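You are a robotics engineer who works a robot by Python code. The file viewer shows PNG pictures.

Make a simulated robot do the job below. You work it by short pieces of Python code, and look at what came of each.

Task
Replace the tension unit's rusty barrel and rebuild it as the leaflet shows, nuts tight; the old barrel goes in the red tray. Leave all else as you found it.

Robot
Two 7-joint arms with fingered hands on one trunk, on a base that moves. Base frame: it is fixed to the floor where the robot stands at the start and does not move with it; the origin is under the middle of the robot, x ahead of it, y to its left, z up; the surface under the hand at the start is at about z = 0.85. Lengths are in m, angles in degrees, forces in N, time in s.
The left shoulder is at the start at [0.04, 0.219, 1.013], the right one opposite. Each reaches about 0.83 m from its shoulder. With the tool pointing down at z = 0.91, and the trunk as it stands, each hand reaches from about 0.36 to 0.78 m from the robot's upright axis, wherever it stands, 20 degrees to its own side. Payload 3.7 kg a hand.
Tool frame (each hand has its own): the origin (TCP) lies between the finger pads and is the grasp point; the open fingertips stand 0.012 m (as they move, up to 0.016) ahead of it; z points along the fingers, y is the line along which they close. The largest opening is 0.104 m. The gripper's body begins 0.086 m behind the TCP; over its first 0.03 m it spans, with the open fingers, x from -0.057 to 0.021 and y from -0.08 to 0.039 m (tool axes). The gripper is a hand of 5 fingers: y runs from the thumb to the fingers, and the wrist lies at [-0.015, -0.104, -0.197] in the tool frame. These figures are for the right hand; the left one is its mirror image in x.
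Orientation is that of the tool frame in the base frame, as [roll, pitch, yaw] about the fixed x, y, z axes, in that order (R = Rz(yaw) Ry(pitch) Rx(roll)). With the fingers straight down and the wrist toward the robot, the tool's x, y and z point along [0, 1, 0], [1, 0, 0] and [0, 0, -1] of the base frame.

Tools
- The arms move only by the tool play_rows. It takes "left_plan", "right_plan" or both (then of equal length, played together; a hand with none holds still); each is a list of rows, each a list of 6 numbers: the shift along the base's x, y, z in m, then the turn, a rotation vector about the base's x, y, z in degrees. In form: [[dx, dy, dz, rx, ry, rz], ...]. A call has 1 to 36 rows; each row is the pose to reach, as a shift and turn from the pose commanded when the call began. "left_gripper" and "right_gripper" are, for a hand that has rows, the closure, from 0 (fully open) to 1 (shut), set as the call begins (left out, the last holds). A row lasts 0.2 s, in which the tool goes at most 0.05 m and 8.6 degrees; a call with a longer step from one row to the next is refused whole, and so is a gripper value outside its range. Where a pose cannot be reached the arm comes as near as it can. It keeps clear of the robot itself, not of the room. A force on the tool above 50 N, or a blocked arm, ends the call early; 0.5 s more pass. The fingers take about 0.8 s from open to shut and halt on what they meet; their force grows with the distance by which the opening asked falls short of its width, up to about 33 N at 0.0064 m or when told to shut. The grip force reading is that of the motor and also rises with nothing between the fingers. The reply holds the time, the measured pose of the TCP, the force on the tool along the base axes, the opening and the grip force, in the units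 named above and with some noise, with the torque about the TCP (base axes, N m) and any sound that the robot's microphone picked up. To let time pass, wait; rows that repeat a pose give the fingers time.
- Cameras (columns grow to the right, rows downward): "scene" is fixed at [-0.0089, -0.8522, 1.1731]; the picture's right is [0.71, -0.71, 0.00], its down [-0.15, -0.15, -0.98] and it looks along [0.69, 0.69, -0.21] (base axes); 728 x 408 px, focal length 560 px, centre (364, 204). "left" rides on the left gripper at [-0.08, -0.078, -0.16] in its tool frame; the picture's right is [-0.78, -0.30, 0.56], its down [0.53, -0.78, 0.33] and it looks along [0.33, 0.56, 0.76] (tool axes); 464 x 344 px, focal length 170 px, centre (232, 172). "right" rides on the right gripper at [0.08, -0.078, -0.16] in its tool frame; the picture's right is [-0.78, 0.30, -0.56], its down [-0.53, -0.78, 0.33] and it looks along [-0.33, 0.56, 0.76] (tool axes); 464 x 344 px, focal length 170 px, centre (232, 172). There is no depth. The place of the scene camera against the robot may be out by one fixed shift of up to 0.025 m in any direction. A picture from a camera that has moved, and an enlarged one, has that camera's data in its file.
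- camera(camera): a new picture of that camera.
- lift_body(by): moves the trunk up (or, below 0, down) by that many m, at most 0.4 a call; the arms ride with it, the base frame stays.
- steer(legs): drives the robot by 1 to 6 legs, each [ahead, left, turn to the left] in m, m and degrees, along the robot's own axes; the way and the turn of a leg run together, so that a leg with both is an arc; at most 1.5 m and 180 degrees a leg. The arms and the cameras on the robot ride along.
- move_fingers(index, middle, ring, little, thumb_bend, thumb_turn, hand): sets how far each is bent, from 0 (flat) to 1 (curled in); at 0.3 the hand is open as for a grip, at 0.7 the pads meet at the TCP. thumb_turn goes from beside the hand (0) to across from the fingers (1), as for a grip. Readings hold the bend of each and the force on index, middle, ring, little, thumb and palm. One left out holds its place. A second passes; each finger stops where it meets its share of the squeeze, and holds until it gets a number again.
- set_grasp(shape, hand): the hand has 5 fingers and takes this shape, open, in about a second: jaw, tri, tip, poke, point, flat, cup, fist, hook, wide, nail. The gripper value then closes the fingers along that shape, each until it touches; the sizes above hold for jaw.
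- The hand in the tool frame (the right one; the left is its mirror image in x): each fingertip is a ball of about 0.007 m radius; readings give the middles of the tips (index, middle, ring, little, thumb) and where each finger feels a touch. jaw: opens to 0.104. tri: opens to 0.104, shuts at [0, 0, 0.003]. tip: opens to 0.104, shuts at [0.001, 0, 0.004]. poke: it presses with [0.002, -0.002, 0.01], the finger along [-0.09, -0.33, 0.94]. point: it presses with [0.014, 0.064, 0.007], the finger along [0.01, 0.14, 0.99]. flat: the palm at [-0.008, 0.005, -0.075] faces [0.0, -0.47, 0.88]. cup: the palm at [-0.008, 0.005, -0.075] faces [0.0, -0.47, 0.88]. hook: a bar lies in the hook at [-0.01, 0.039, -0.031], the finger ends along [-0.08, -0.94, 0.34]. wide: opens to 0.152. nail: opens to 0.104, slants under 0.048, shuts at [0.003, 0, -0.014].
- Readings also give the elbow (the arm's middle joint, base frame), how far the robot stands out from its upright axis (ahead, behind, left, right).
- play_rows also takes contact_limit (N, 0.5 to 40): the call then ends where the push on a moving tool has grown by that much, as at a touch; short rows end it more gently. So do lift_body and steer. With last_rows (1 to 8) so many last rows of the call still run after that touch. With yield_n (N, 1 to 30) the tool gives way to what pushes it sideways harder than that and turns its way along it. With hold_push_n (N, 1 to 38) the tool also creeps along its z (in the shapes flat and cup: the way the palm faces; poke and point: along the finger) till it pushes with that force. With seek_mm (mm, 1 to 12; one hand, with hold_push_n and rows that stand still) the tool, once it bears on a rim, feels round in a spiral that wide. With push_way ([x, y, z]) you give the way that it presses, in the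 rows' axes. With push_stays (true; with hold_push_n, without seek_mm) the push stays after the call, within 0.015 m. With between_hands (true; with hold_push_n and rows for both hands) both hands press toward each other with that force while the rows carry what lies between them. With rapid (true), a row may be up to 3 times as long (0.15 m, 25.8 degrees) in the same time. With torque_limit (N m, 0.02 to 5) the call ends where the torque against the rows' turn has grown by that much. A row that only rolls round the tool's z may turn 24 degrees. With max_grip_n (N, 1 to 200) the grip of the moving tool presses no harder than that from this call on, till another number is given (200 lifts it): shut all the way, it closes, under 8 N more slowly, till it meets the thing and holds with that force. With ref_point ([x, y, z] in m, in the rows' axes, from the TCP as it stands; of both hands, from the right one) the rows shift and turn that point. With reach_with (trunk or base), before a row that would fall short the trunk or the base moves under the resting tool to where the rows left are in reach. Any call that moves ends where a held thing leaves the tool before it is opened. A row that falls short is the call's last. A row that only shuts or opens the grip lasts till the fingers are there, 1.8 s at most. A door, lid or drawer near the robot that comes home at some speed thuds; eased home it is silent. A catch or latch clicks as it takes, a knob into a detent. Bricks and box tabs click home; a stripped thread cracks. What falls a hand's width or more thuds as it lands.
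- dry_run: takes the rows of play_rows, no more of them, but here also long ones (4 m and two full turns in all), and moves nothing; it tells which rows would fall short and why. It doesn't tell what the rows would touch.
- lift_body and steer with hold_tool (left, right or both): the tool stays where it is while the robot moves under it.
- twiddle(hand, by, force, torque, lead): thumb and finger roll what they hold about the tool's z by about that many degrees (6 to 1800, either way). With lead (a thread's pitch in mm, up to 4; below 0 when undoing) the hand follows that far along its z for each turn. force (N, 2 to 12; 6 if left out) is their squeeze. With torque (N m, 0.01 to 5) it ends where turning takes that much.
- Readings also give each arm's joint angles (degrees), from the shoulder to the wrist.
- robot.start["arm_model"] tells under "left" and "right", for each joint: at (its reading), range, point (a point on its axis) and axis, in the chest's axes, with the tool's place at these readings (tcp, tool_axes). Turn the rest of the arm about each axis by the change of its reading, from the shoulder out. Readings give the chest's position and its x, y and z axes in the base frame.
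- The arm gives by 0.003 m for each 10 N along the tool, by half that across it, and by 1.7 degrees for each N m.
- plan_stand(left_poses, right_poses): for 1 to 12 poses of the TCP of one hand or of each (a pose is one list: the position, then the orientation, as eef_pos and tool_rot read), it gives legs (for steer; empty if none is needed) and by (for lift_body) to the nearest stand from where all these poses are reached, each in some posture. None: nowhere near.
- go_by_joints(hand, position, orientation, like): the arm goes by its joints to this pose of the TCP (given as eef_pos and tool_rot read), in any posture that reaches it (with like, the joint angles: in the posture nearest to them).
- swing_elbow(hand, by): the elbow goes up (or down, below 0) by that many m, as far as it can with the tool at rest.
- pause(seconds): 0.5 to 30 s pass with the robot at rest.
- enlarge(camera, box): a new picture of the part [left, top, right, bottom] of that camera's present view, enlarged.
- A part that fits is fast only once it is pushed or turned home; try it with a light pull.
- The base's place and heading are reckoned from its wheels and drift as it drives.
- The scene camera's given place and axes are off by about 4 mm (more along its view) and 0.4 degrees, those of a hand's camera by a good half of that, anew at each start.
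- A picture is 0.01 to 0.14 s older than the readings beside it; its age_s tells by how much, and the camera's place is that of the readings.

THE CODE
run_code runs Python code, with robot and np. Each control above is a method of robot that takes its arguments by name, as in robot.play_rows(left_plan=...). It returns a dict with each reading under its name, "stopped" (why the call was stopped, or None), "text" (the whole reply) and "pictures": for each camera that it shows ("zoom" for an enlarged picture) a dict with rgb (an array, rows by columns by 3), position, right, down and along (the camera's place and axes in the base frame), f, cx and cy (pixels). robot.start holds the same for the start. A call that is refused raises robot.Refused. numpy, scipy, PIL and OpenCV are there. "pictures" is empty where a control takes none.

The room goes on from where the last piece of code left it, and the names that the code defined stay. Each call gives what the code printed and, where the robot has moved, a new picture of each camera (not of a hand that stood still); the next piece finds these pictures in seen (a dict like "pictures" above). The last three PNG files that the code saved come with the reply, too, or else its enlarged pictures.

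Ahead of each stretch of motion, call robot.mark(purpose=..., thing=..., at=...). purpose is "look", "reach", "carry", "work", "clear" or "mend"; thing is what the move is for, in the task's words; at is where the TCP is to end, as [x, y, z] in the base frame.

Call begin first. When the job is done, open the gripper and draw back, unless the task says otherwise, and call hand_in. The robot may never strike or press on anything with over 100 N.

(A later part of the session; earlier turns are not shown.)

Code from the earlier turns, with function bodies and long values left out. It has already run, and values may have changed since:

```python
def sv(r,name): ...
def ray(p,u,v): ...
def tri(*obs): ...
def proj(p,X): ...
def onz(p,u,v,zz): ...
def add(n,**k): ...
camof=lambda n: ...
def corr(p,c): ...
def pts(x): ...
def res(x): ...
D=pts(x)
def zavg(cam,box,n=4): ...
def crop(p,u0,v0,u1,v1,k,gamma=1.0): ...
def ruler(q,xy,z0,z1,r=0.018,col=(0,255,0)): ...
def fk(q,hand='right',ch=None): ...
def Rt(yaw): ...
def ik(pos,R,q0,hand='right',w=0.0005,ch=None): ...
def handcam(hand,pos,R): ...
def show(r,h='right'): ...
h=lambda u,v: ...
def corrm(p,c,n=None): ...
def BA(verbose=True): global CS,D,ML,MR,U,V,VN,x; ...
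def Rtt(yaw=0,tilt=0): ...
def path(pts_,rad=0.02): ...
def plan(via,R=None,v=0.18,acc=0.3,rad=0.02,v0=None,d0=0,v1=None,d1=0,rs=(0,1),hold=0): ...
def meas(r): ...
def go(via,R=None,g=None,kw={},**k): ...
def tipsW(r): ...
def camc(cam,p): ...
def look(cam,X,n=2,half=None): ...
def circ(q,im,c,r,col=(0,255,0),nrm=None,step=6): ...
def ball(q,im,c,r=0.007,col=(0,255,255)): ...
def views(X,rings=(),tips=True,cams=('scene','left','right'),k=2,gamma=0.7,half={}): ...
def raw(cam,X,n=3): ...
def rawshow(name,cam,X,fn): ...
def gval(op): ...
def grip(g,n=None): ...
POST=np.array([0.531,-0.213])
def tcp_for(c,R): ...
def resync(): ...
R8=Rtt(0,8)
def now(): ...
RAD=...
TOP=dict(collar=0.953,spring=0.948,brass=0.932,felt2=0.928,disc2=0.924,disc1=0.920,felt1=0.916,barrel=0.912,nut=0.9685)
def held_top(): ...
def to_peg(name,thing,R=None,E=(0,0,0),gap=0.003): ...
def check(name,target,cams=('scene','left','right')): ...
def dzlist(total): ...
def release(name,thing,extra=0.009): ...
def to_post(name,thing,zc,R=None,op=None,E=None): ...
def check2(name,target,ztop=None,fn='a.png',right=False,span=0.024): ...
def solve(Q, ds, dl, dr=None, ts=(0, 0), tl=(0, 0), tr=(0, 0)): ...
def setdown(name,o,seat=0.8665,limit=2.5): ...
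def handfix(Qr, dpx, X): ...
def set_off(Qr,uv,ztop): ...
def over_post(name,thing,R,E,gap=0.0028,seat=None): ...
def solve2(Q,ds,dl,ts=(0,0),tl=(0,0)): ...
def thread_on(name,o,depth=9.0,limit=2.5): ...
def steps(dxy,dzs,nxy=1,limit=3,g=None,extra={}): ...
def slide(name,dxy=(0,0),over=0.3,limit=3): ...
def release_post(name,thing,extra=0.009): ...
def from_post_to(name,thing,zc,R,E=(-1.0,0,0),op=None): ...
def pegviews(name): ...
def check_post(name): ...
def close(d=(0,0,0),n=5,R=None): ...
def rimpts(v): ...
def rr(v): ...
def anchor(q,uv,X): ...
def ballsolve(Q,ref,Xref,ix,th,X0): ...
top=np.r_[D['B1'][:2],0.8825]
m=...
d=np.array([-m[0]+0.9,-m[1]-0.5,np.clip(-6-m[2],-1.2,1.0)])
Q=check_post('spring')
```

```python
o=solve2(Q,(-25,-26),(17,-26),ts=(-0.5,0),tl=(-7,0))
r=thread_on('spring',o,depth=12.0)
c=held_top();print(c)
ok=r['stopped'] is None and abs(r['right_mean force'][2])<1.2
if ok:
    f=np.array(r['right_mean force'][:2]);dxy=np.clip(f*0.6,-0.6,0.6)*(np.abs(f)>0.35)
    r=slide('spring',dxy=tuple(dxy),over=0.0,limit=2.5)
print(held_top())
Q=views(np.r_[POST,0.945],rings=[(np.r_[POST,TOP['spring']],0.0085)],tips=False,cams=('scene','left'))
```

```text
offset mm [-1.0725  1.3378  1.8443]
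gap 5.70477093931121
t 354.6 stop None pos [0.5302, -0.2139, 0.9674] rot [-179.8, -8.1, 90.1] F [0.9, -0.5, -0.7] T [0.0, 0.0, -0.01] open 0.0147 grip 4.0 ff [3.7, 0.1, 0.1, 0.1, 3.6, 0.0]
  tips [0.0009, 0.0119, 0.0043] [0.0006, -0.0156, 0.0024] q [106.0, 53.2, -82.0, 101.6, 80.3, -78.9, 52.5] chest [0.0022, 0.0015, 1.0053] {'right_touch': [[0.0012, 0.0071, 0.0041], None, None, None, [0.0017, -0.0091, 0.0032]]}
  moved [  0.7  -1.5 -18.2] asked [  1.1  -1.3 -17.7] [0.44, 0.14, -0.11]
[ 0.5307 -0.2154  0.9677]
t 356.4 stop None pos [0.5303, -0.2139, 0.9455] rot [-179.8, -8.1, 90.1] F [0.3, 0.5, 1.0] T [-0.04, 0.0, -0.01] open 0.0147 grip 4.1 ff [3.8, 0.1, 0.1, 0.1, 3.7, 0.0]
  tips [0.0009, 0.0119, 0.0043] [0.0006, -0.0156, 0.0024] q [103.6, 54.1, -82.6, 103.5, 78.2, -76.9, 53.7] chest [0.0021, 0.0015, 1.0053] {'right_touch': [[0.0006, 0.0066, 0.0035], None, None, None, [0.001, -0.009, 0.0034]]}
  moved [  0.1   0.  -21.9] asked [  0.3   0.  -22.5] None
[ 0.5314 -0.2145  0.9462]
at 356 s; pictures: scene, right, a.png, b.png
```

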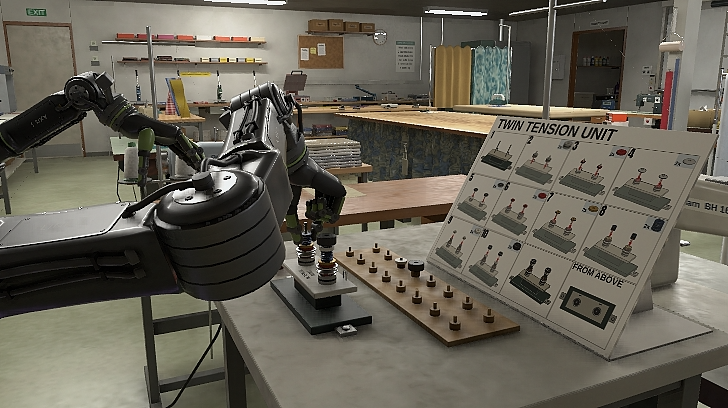

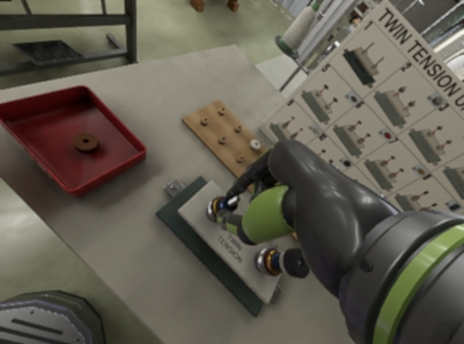

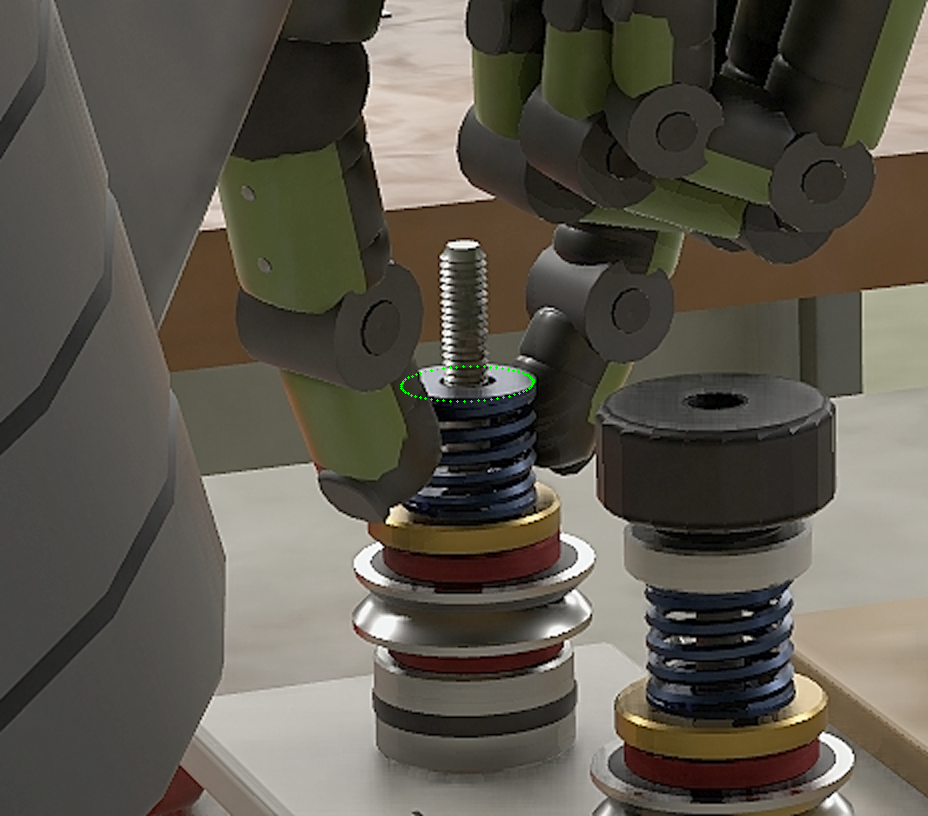

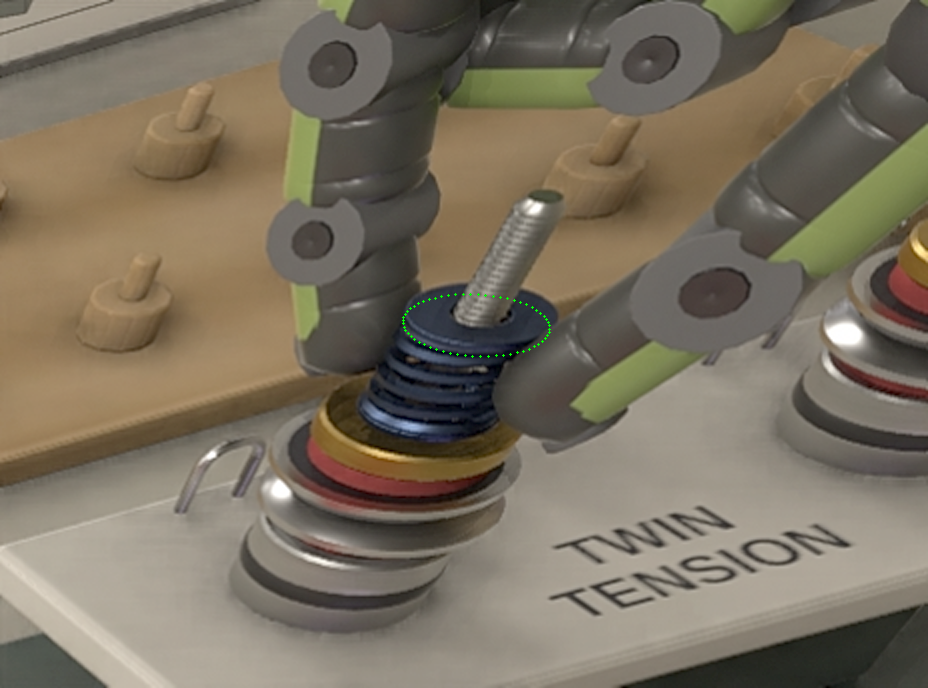

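```python
release_post('spring','spring')
r=from_post_to('collar','white collar',0.8686,R8,E=(2.8,-0.8,1.0))
top=np.r_[D['B2'][:2],0.8715]
Q=views(top+[0,0,0.002],rings=[(top,RAD['collar']),(D['B2'],0.002)],tips=True)
print('top in right',proj(Q['right'],top))
```

```text
t 357.7 stop None pos [0.5304, -0.2142, 0.9452] rot [-179.8, -8.1, 90.1] F [-0.5, 0.1, 0.0] T [0.0, 0.0, 0.01] open 0.0288 grip 0.1 ff [0.0, 0.0, 0.0, 0.0, 0.1, 0.0]
  tips [-0.0002, 0.021, 0.0038] [-0.0006, -0.0224, 0.0023] q [103.6, 54.1, -82.6, 103.5, 78.2, -76.9, 53.7] chest [0.0021, 0.0015, 1.0052] {}
target [ 0.7121 -0.249   0.8718] logged [ 0.7131 -0.2505  0.8722]
t 360.5 stop None pos [0.7151, -0.2493, 0.8734] rot [-179.7, -8.1, 90.1] F [0.6, 0.1, 0.2] T [-0.01, 0.0, 0.01] open 0.0349 grip 0.1 ff [0.0, 0.1, 0.0, 0.1, 0.1, 0.0]
  tips [-0.0008, 0.0238, 0.004] [-0.0001, -0.0253, 0.0032] q [93.0, 29.2, -81.8, 46.0, 81.0, -61.4, 20.1] chest [0.0018, -0.0004, 1.0078] {}
  rows 13 meas-cmd [ 3.  -0.3  1.6]
pad [ 0.7137 -0.2481  0.8687] peg [ 0.7159 -0.2487  0.8749]
top in right [455.5331 347.7011]
at 361 s; pictures: scene, right, a.png, b.png, c.png
```

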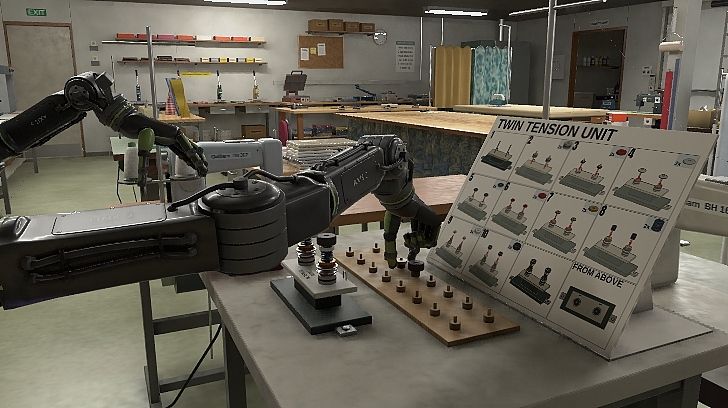

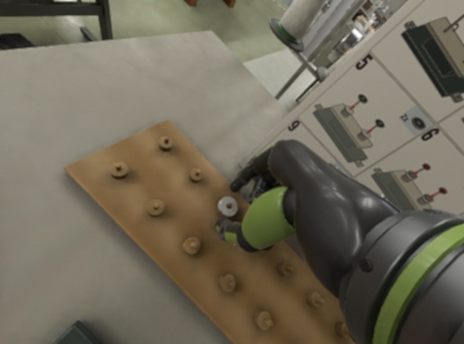

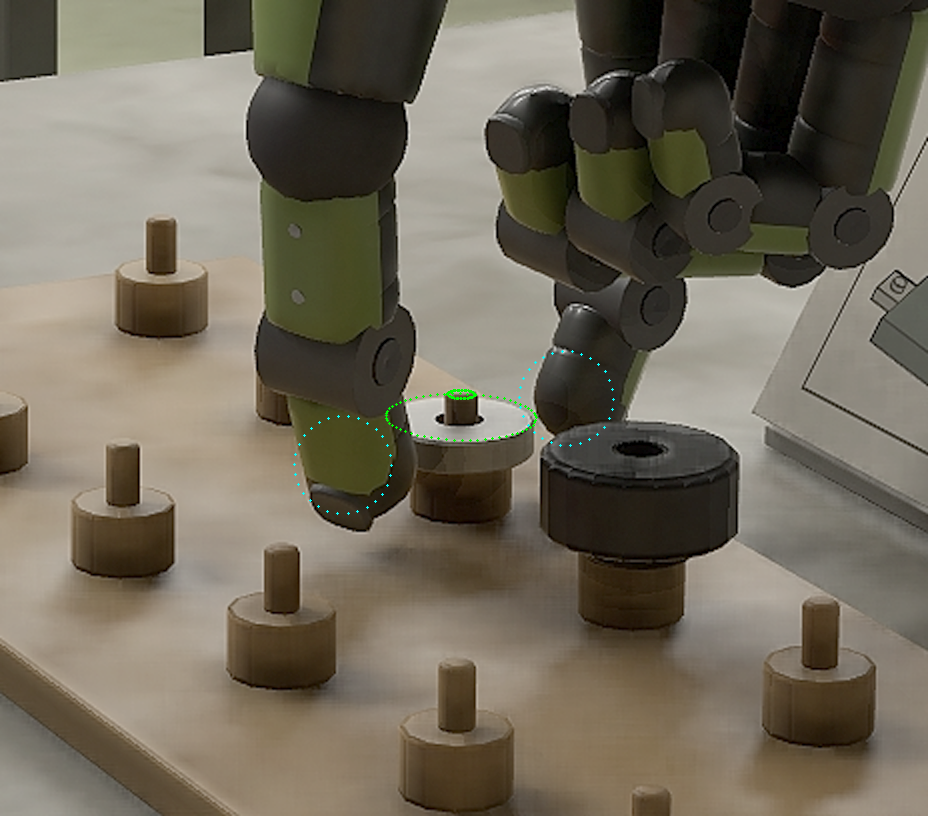

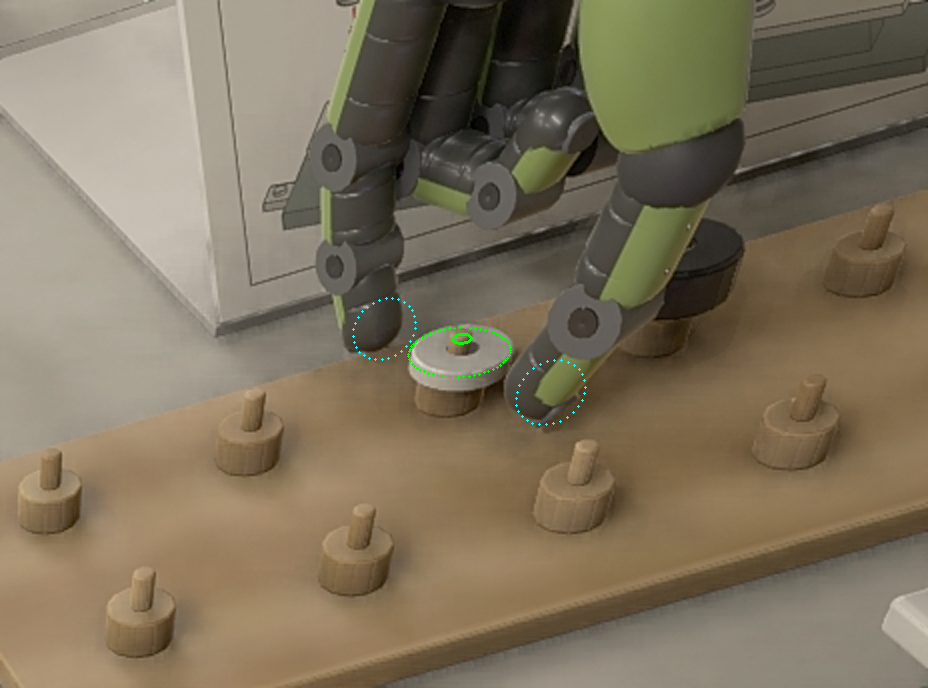

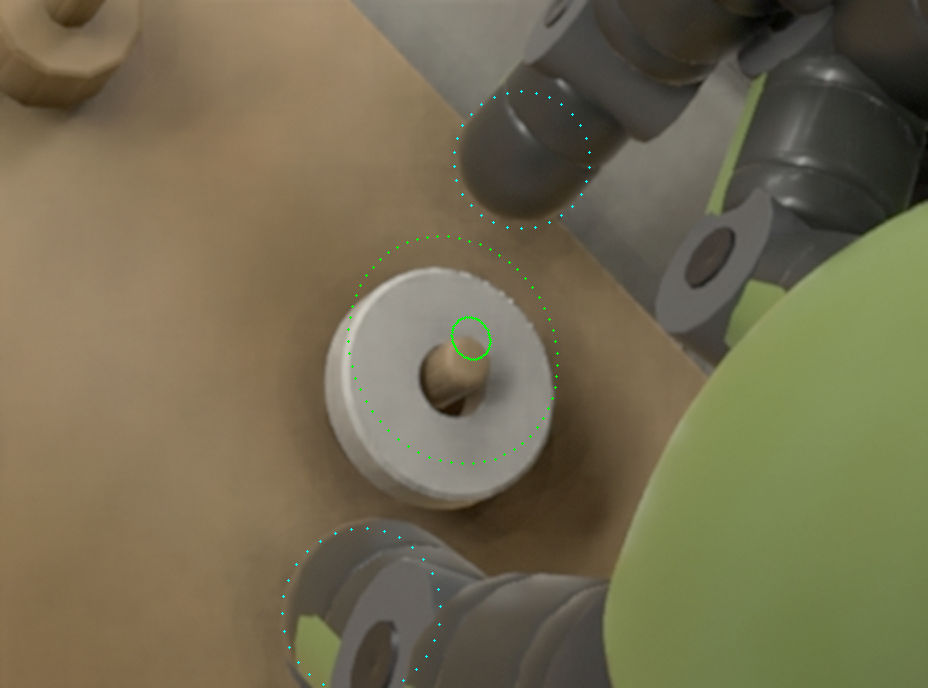

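```python
m=ballsolve(Q,{'scene':(460,418),'right':(452,380),'left':(460,350)},top,{'scene':(578,397),'right':(523,156),'left':(374,324)},{'scene':(364,466),'right':(372,606),'left':(537,391)},top)
d=np.array([-m[0]+0.9,-m[1]-0.6,np.clip(-2-m[2],-1.2,1.0)]);print(d)
assert np.abs(d).max()<3.5
r=close(d,n=4)
print(now()[0])
Q=views(top+[0,0,0.002],rings=[(top,RAD['collar']),(D['B2'],0.002)],tips=False,cams=('scene','right'))
```

```text
index [26.5186 -0.3187 -2.5768] [0.2 0.4 0.4] thumb [-22.0099  -0.6806  -2.3876] [0.4 0.1 0.5] mid [ 2.2544 -0.4996 -2.4822]
[-1.3544 -0.1004  0.4822]
t 361.8 stop None pos [0.7141, -0.25, 0.874] rot [-179.8, -8.1, 90.1] F [1.0, -0.5, 0.3] T [-0.01, -0.03, 0.01] open 0.0132 grip 4.4 ff [4.5, 0.1, 0.0, 0.0, 3.6, 0.1]
  tips [0.0003, 0.0145, 0.0046] [-0.0001, -0.0167, 0.003] q [93.1, 29.7, -81.9, 47.0, 80.8, -61.5, 20.7] chest [0.0017, -0.0004, 1.0078] {'right_touch': [[-0.0002, 0.0084, 0.0036], None, None, None, [0.0003, -0.0107, 0.0029]]}
  mean force [0.14, -0.36, 0.31]
[ 0.71   -0.2497  0.8735]
at 362 s; pictures: scene, right, a.png, b.png
```

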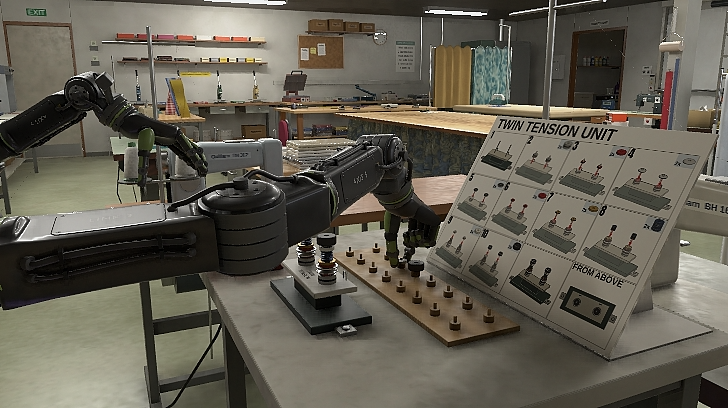

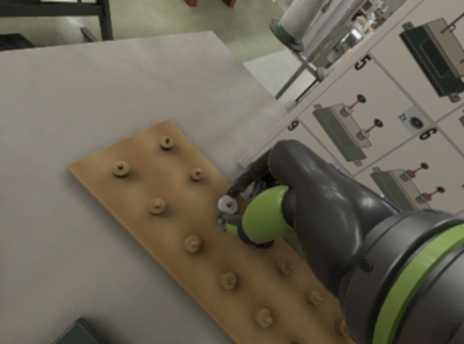

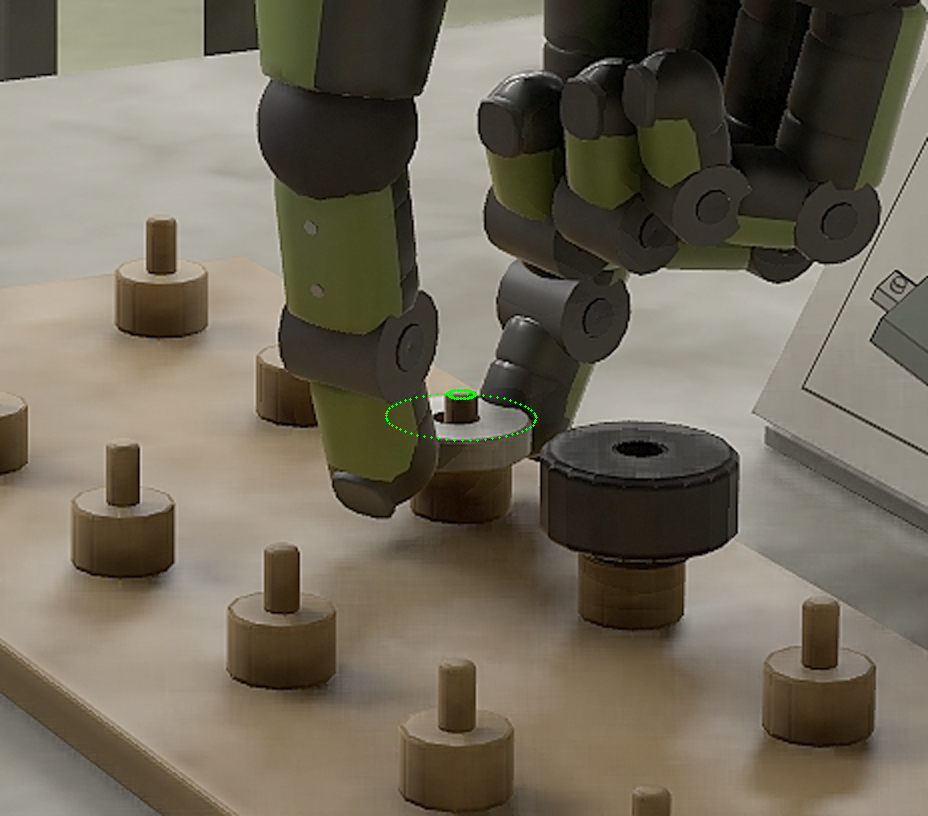

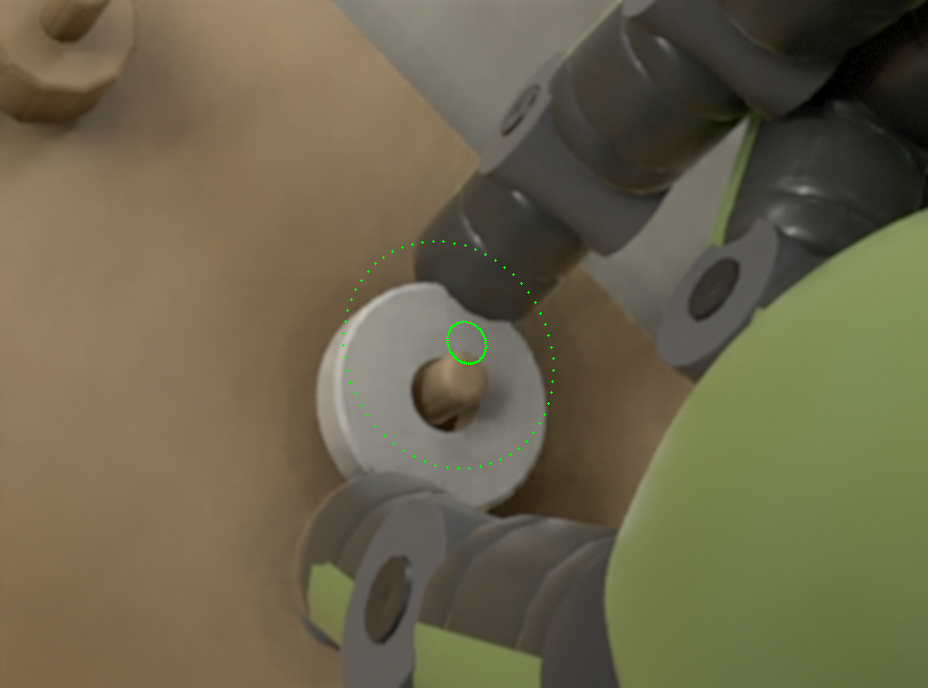

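```python
set_off(Q['right'],(445,395),0.8715)
r=over_post('collar','white collar',R8,(0.9,-0.2,0.5),gap=0.0028)
Q=check_post('collar')
```

```text
part top in tool [-0.1779  1.6745  2.0185]
t 364.6 stop None pos [0.5292, -0.2141, 0.9775] rot [-179.8, -8.1, 90.0] F [0.0, 0.2, 0.3] T [0.0, 0.01, 0.0] open 0.012 grip 4.3 ff [5.5, 0.1, 0.0, 0.0, 5.5, 0.0]
  tips [0.0003, 0.0126, 0.0051] [-0.0001, -0.0167, 0.003] q [106.8, 52.6, -81.0, 100.7, 81.0, -80.3, 52.0] chest [0.0016, 0.0, 1.0047] {'right_touch': [[-0.0005, 0.0094, 0.005], None, None, None, [-0.0003, -0.0125, 0.003]]}
  rows 13 meas-cmd [ 0.8 -1.2  1.7]
predicted top - post tip [-0.6151 -1.2985  8.4834]
at 365 s; pictures: scene, right, a.png, b.png, c.png
```

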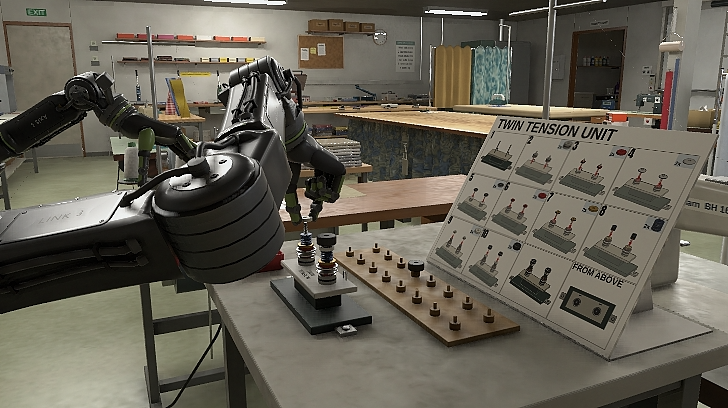

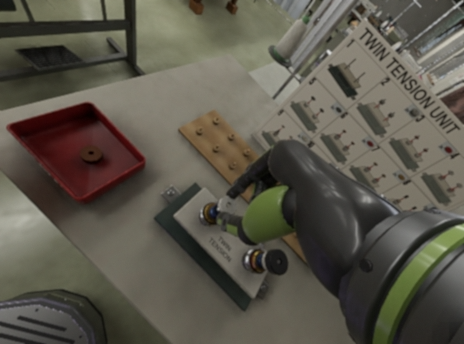

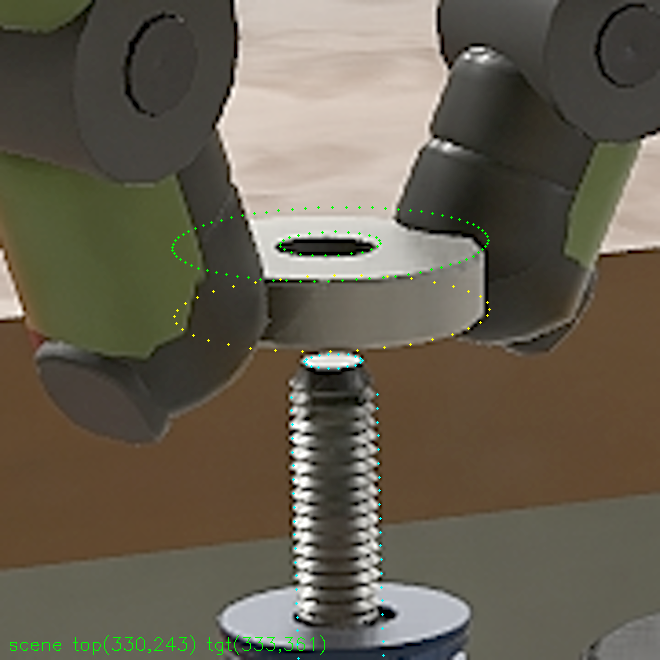

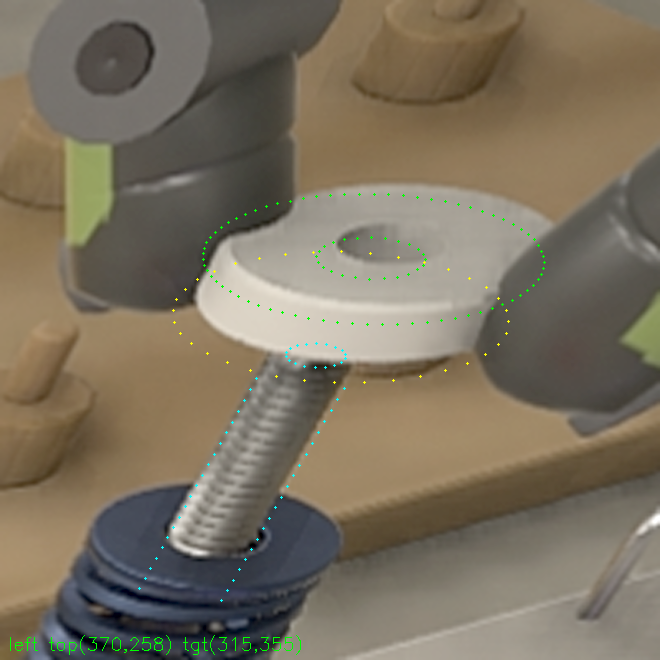

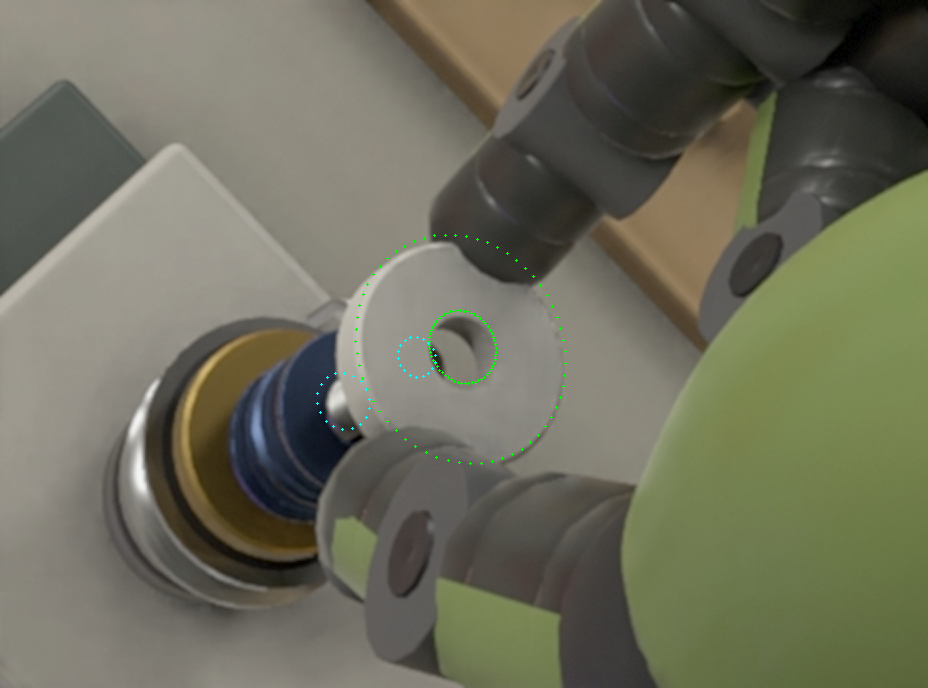

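```python
o=solve2(Q,(-5,3),(21,-14),ts=(-0.5,0),tl=(2,0))
r=thread_on('collar',o,depth=6.5)
c=held_top();print(c)
ok=r['stopped'] is None and abs(r['right_mean force'][2])<1.2
if ok:
    f=np.array(r['right_mean force'][:2]);dxy=np.clip(f*0.6,-0.6,0.6)*(np.abs(f)>0.35)
    r=slide('collar',dxy=tuple(dxy),over=0.0,limit=2.5)
print(held_top())
Q=views(np.r_[POST,0.95],rings=[(np.r_[POST,TOP['collar']],0.011)],tips=False,cams=('scene','left'))
```

```text
offset mm [-0.6355 -0.28   -0.0581]
gap 3.425329293824775
t 366.6 stop None pos [0.5321, -0.2133, 0.9677] rot [-179.7, -8.1, 90.1] F [-0.2, 0.0, -1.0] T [-0.01, 0.0, 0.0] open 0.0107 grip 4.2 ff [5.0, 0.0, 0.0, 0.1, 4.9, 0.0]
  tips [0.0003, 0.0126, 0.0051] [0.0009, -0.0182, 0.0044] q [105.5, 52.9, -81.3, 101.4, 80.0, -79.3, 52.4] chest [0.0016, 0.0, 1.0047] {'right_touch': [[0.0007, 0.0078, 0.0055], None, None, None, [0.0004, -0.0123, 0.0046]]}
  moved [ 2.9  0.8 -9.8] asked [ 0.6  0.3 -9.9] [-0.3, -0.13, -0.17]
[ 0.5314 -0.214   0.9642]
t 368.9 stop None pos [0.5309, -0.2129, 0.9556] rot [-179.8, -8.1, 90.0] F [0.0, -0.4, 2.1] T [0.03, 0.02, 0.02] open 0.011 grip 4.1 ff [5.3, 0.1, 0.1, 0.0, 5.4, 0.0]
  tips [0.0003, 0.0126, 0.0051] [0.0009, -0.0182, 0.0044] q [104.3, 53.4, -81.6, 102.5, 78.9, -78.2, 53.1] chest [0.0014, 0.0, 1.0047] {'right_touch': [[0.0, 0.0088, 0.005], None, None, None, [0.0014, -0.0122, 0.0038]]}
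  moved [ -1.2   0.4 -12.1] asked [ -0.  -0. -12.] None
[ 0.5321 -0.2134  0.9533]
at 369 s; pictures: scene, right, a.png, b.png
```

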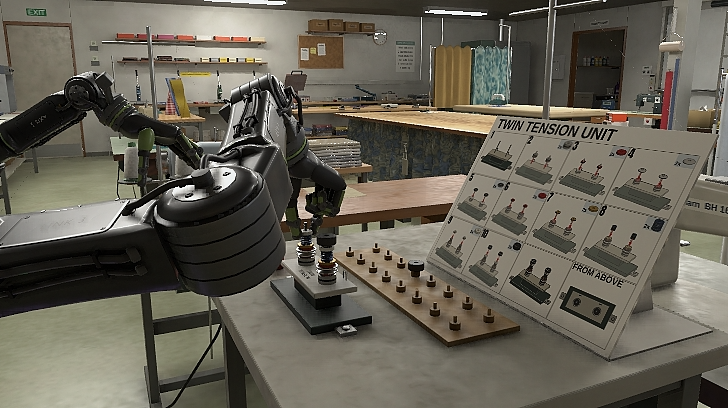

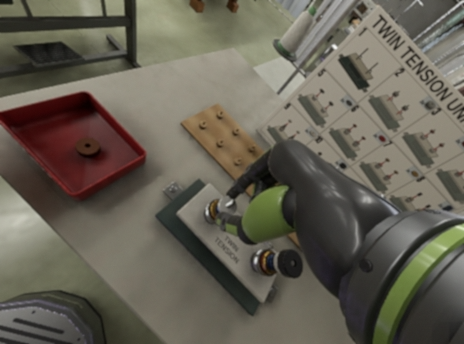

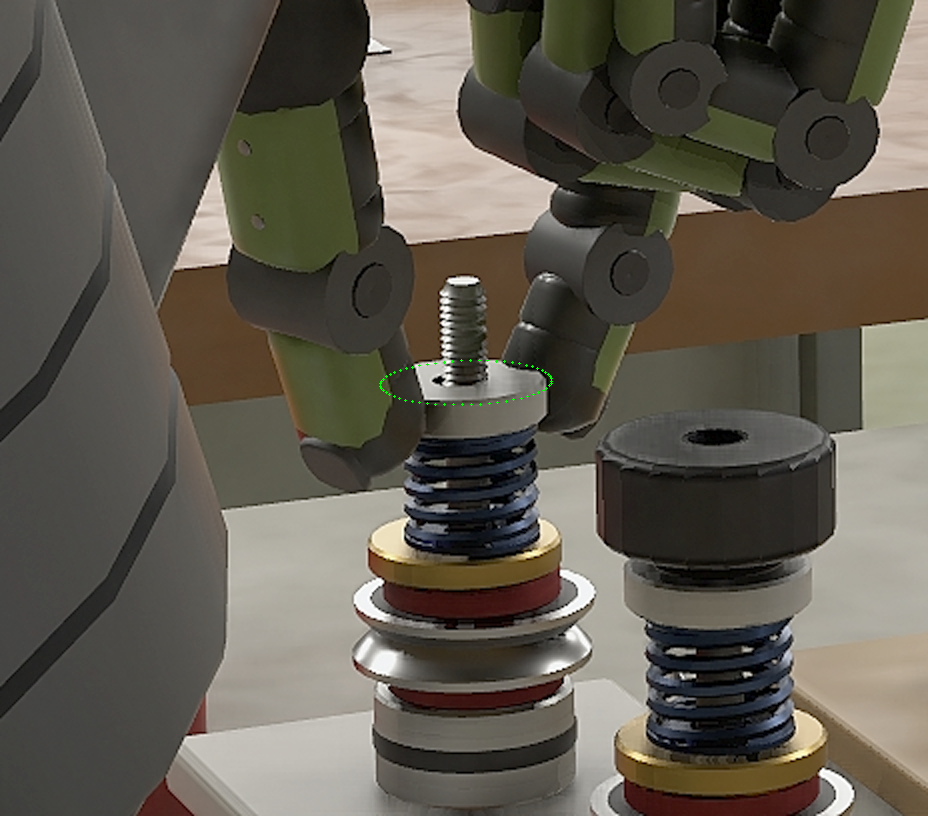

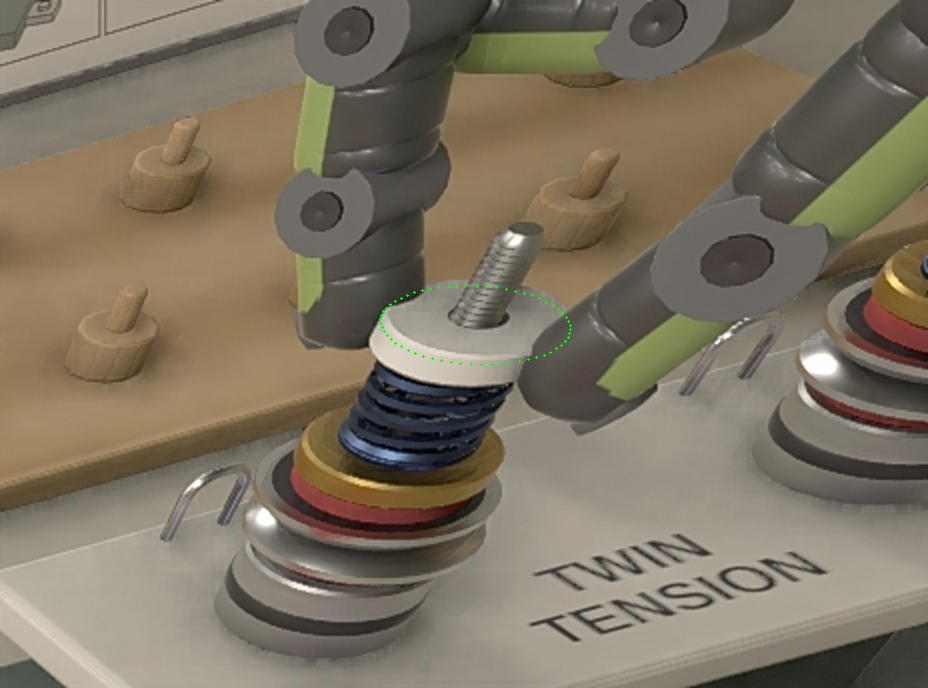

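```python
release_post('collar','white collar')
r=from_post_to('nut','nut',0.8762,Rt(0),E=(3.0,-0.6,1.0))
top=np.r_[D['B3'][:2],0.882]
Q=views(top+[0,0,-0.004],rings=[(top,RAD['nut']),(top,0.003)],tips=True)
print('top in right',proj(Q['right'],top))
```

```text
t 370.1 stop None pos [0.5315, -0.213, 0.9545] rot [-179.8, -8.1, 90.1] F [-0.4, -0.2, -0.8] T [0.05, -0.01, -0.04] open 0.0321 grip 0.1 ff [0.0, 0.1, 0.0, 0.0, 0.0, 0.0]
  tips [0.0006, 0.0247, 0.0039] [0.0002, -0.0256, 0.0035] q [104.2, 53.4, -81.7, 102.5, 78.9, -78.1, 53.2] chest [0.0016, 0.0, 1.0047] {}
target [ 0.6945 -0.2956  0.8795] logged [ 0.6975 -0.2971  0.8819]
t 373.4 stop None pos [0.6973, -0.2961, 0.8807] rot [-179.7, -0.1, 89.8] F [-0.9, -0.1, 1.1] T [0.01, 0.01, 0.02] open 0.0403 grip 0.0 ff [0.0, 0.0, 0.0, 0.0, 0.0, 0.1]
  tips [0.0, 0.0272, 0.0039] [0.0002, -0.0283, 0.0039] q [95.1, 34.8, -84.3, 53.2, 76.0, -64.4, 20.4] chest [0.0018, -0.0006, 1.0055] {}
  rows 13 meas-cmd [ 2.8 -0.5  1.2]
pad [ 0.6955 -0.2969  0.8757] peg [ 0.6985 -0.2957  0.8749]
top in right [484.281  336.8727]
at 373 s; pictures: scene, right, a.png, b.png, c.png
```

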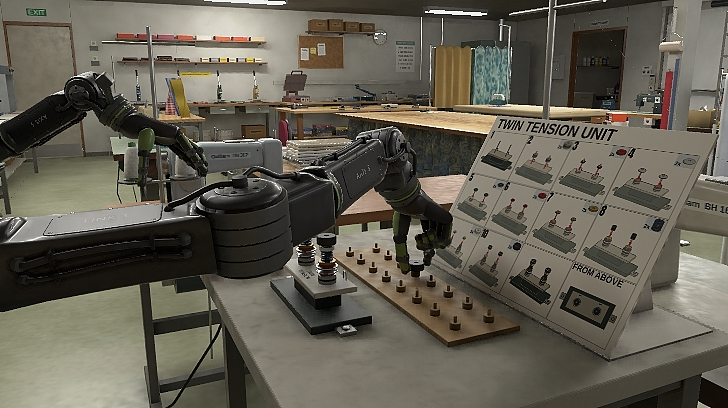

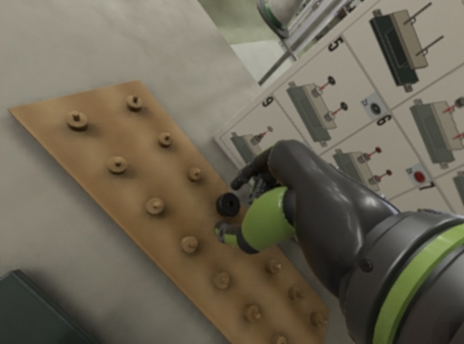

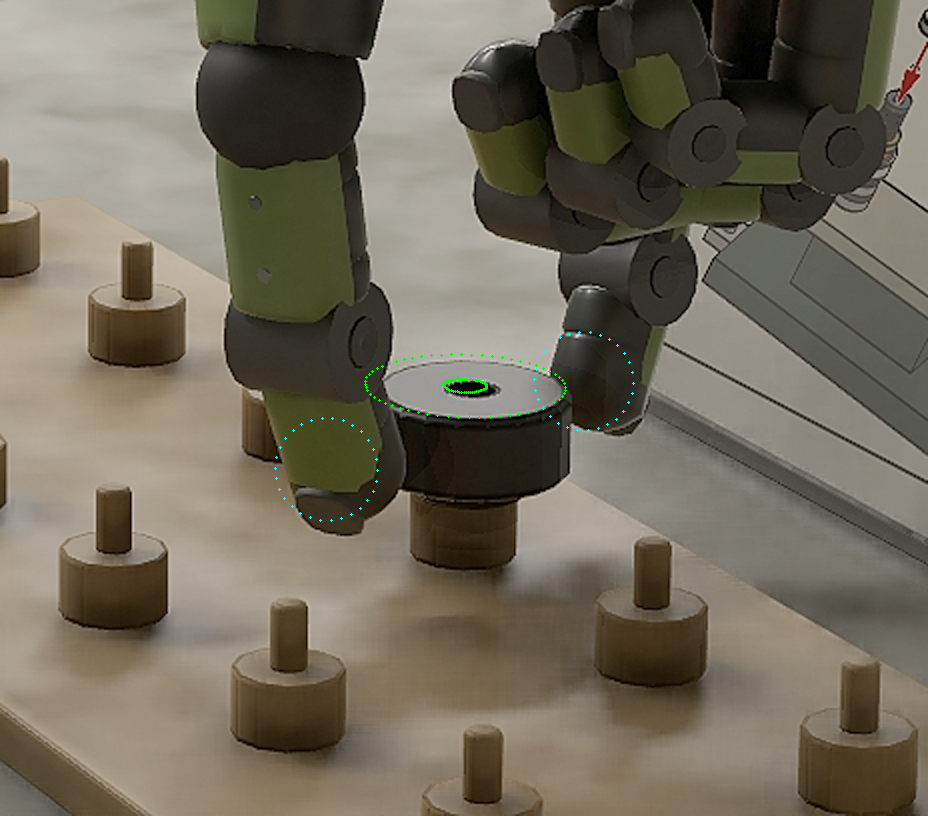

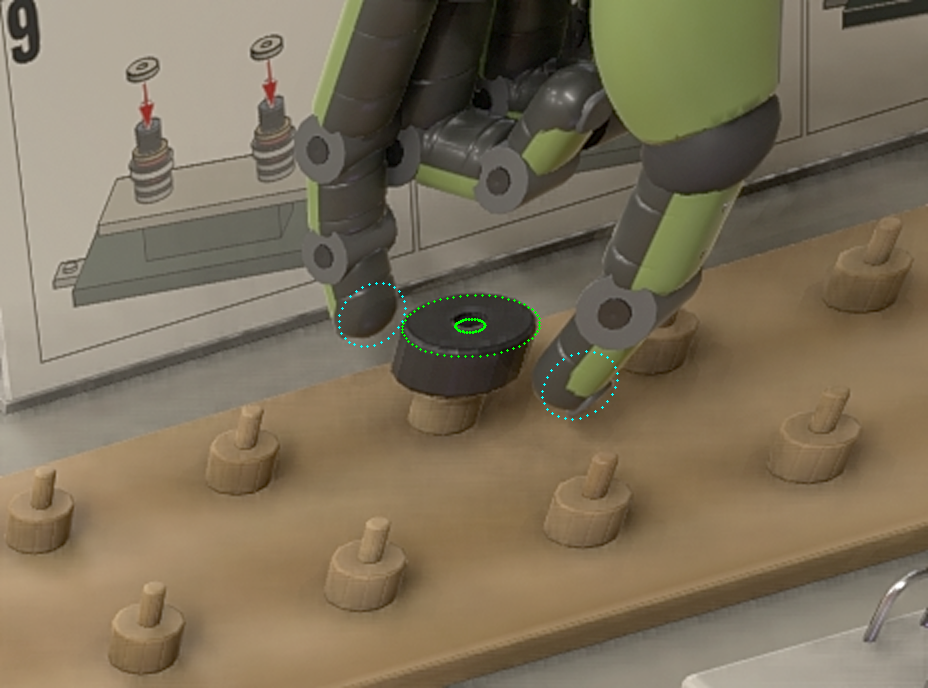

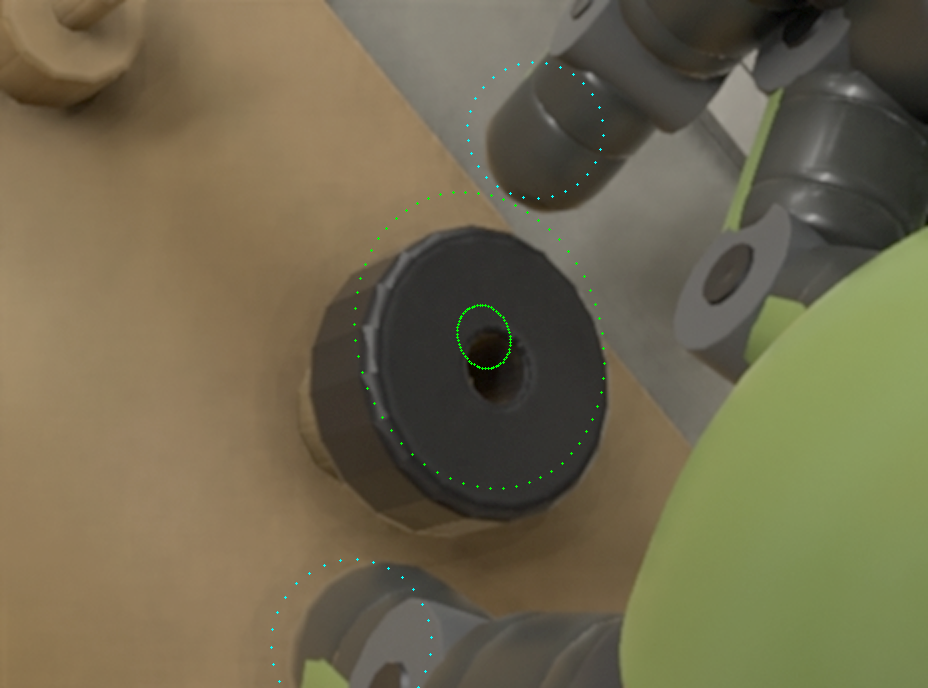

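```python
m=ballsolve(Q,{'scene':(471,389),'right':(496,369),'left':(468,322)},top,{'scene':(597,384),'right':(551,147),'left':(364,311)},{'scene':(350,470),'right':(378,645),'left':(566,377)},top)
d=np.array([-m[0]+0.9,-m[1]-0.5,np.clip(-5-m[2],-1.2,1.0)]);print(d)
assert np.abs(d).max()<3.5
r=close(d,n=5)
print(now()[0])
Q=views(top+[0,0,-0.004],rings=[(top,RAD['nut']),(top,0.003)],tips=False,cams=('scene','right'))
```

```text
index [27.5892 -0.5721 -5.6475] [0.  0.1 0.1] thumb [-26.3975  -0.5342  -5.2464] [0.1 0.1 0.1] mid [ 0.5958 -0.5532 -5.4469]
[0.3042 0.0532 0.4469]
t 375.3 stop None pos [0.6966, -0.2951, 0.8805] rot [-179.7, -0.1, 89.8] F [0.0, 0.5, 0.0] T [-0.03, -0.01, -0.02] open 0.0253 grip 5.4 ff [4.6, 0.1, 0.1, 0.1, 4.5, 0.1]
  tips [0.0007, 0.0173, 0.0035] [0.0011, -0.0201, 0.0026] q [95.2, 34.6, -84.3, 53.0, 76.0, -64.5, 20.4] chest [0.0018, -0.0006, 1.0055] {'right_touch': [[0.0011, 0.0121, 0.0042], None, None, None, [-0.0005, -0.0144, 0.0017]]}
  mean force [0.13, 0.2, 0.29]
[ 0.6957 -0.2953  0.8802]
at 375 s; pictures: scene, right, a.png, b.png
```

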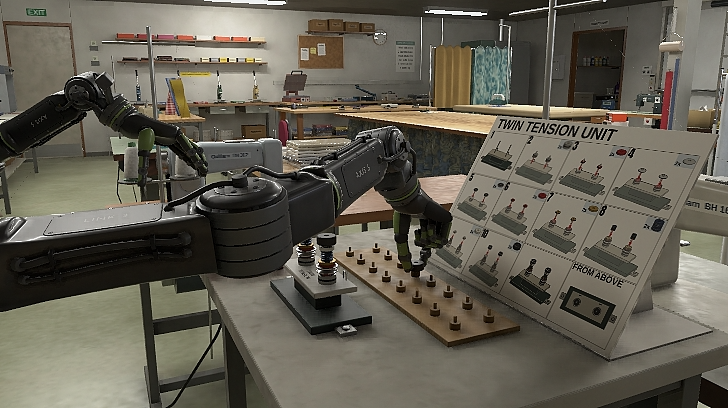

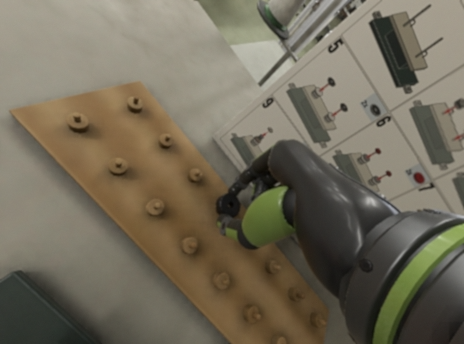

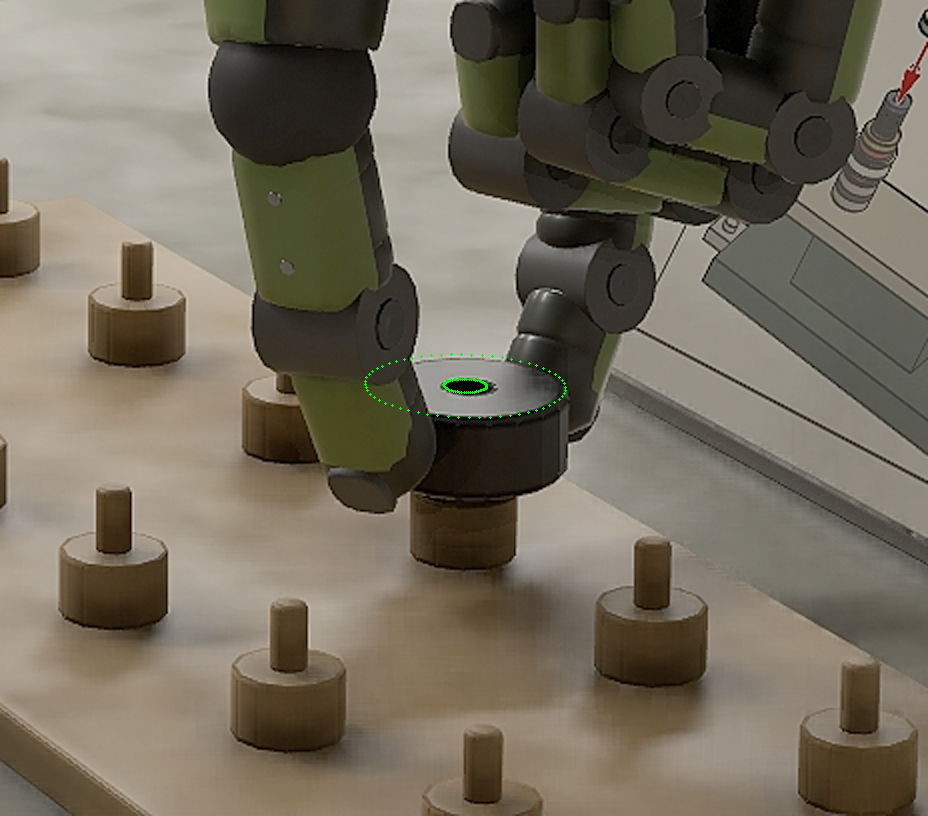

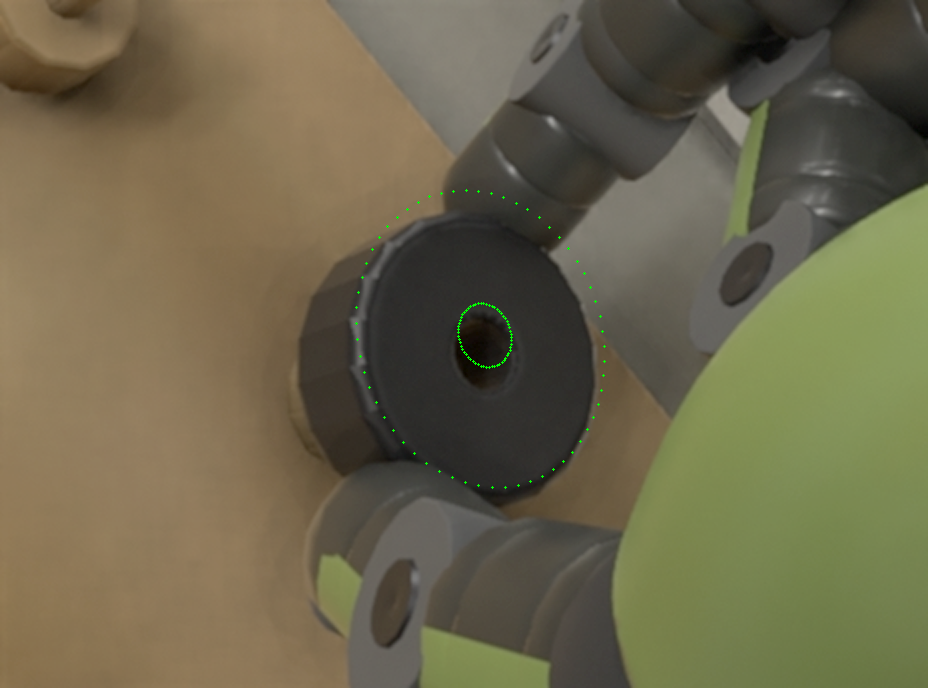

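```python
set_off(Q['right'],(485,354),0.882)
r=over_post('nut','nut',Rt(0),(0.5,-0.3,0.6),gap=0.0028)
Q=check_post('nut')
```

```text
part top in tool [-1.0403  1.1825 -1.8233]
t 378.0 stop None pos [0.5319, -0.2127, 0.9843] rot [-179.7, -0.1, 89.8] F [0.7, 0.6, 0.5] T [0.0, -0.02, 0.03] open 0.0253 grip 5.2 ff [4.6, 0.0, 0.1, 0.1, 4.5, 0.0]
  tips [0.0007, 0.0173, 0.0035] [0.0011, -0.0201, 0.0026] q [110.4, 48.4, -84.3, 99.7, 78.1, -85.3, 51.5] chest [0.0024, -0.0006, 1.0054] {'right_touch': [[0.0001, 0.0114, 0.0042], None, None, None, [-0.0014, -0.0144, 0.0022]]}
  rows 13 meas-cmd [ 2.6 -1.   1.9]
predicted top - post tip [-0.6196 -2.3847 18.364 ]
at 378 s; pictures: scene, right, a.png, b.png, c.png
```

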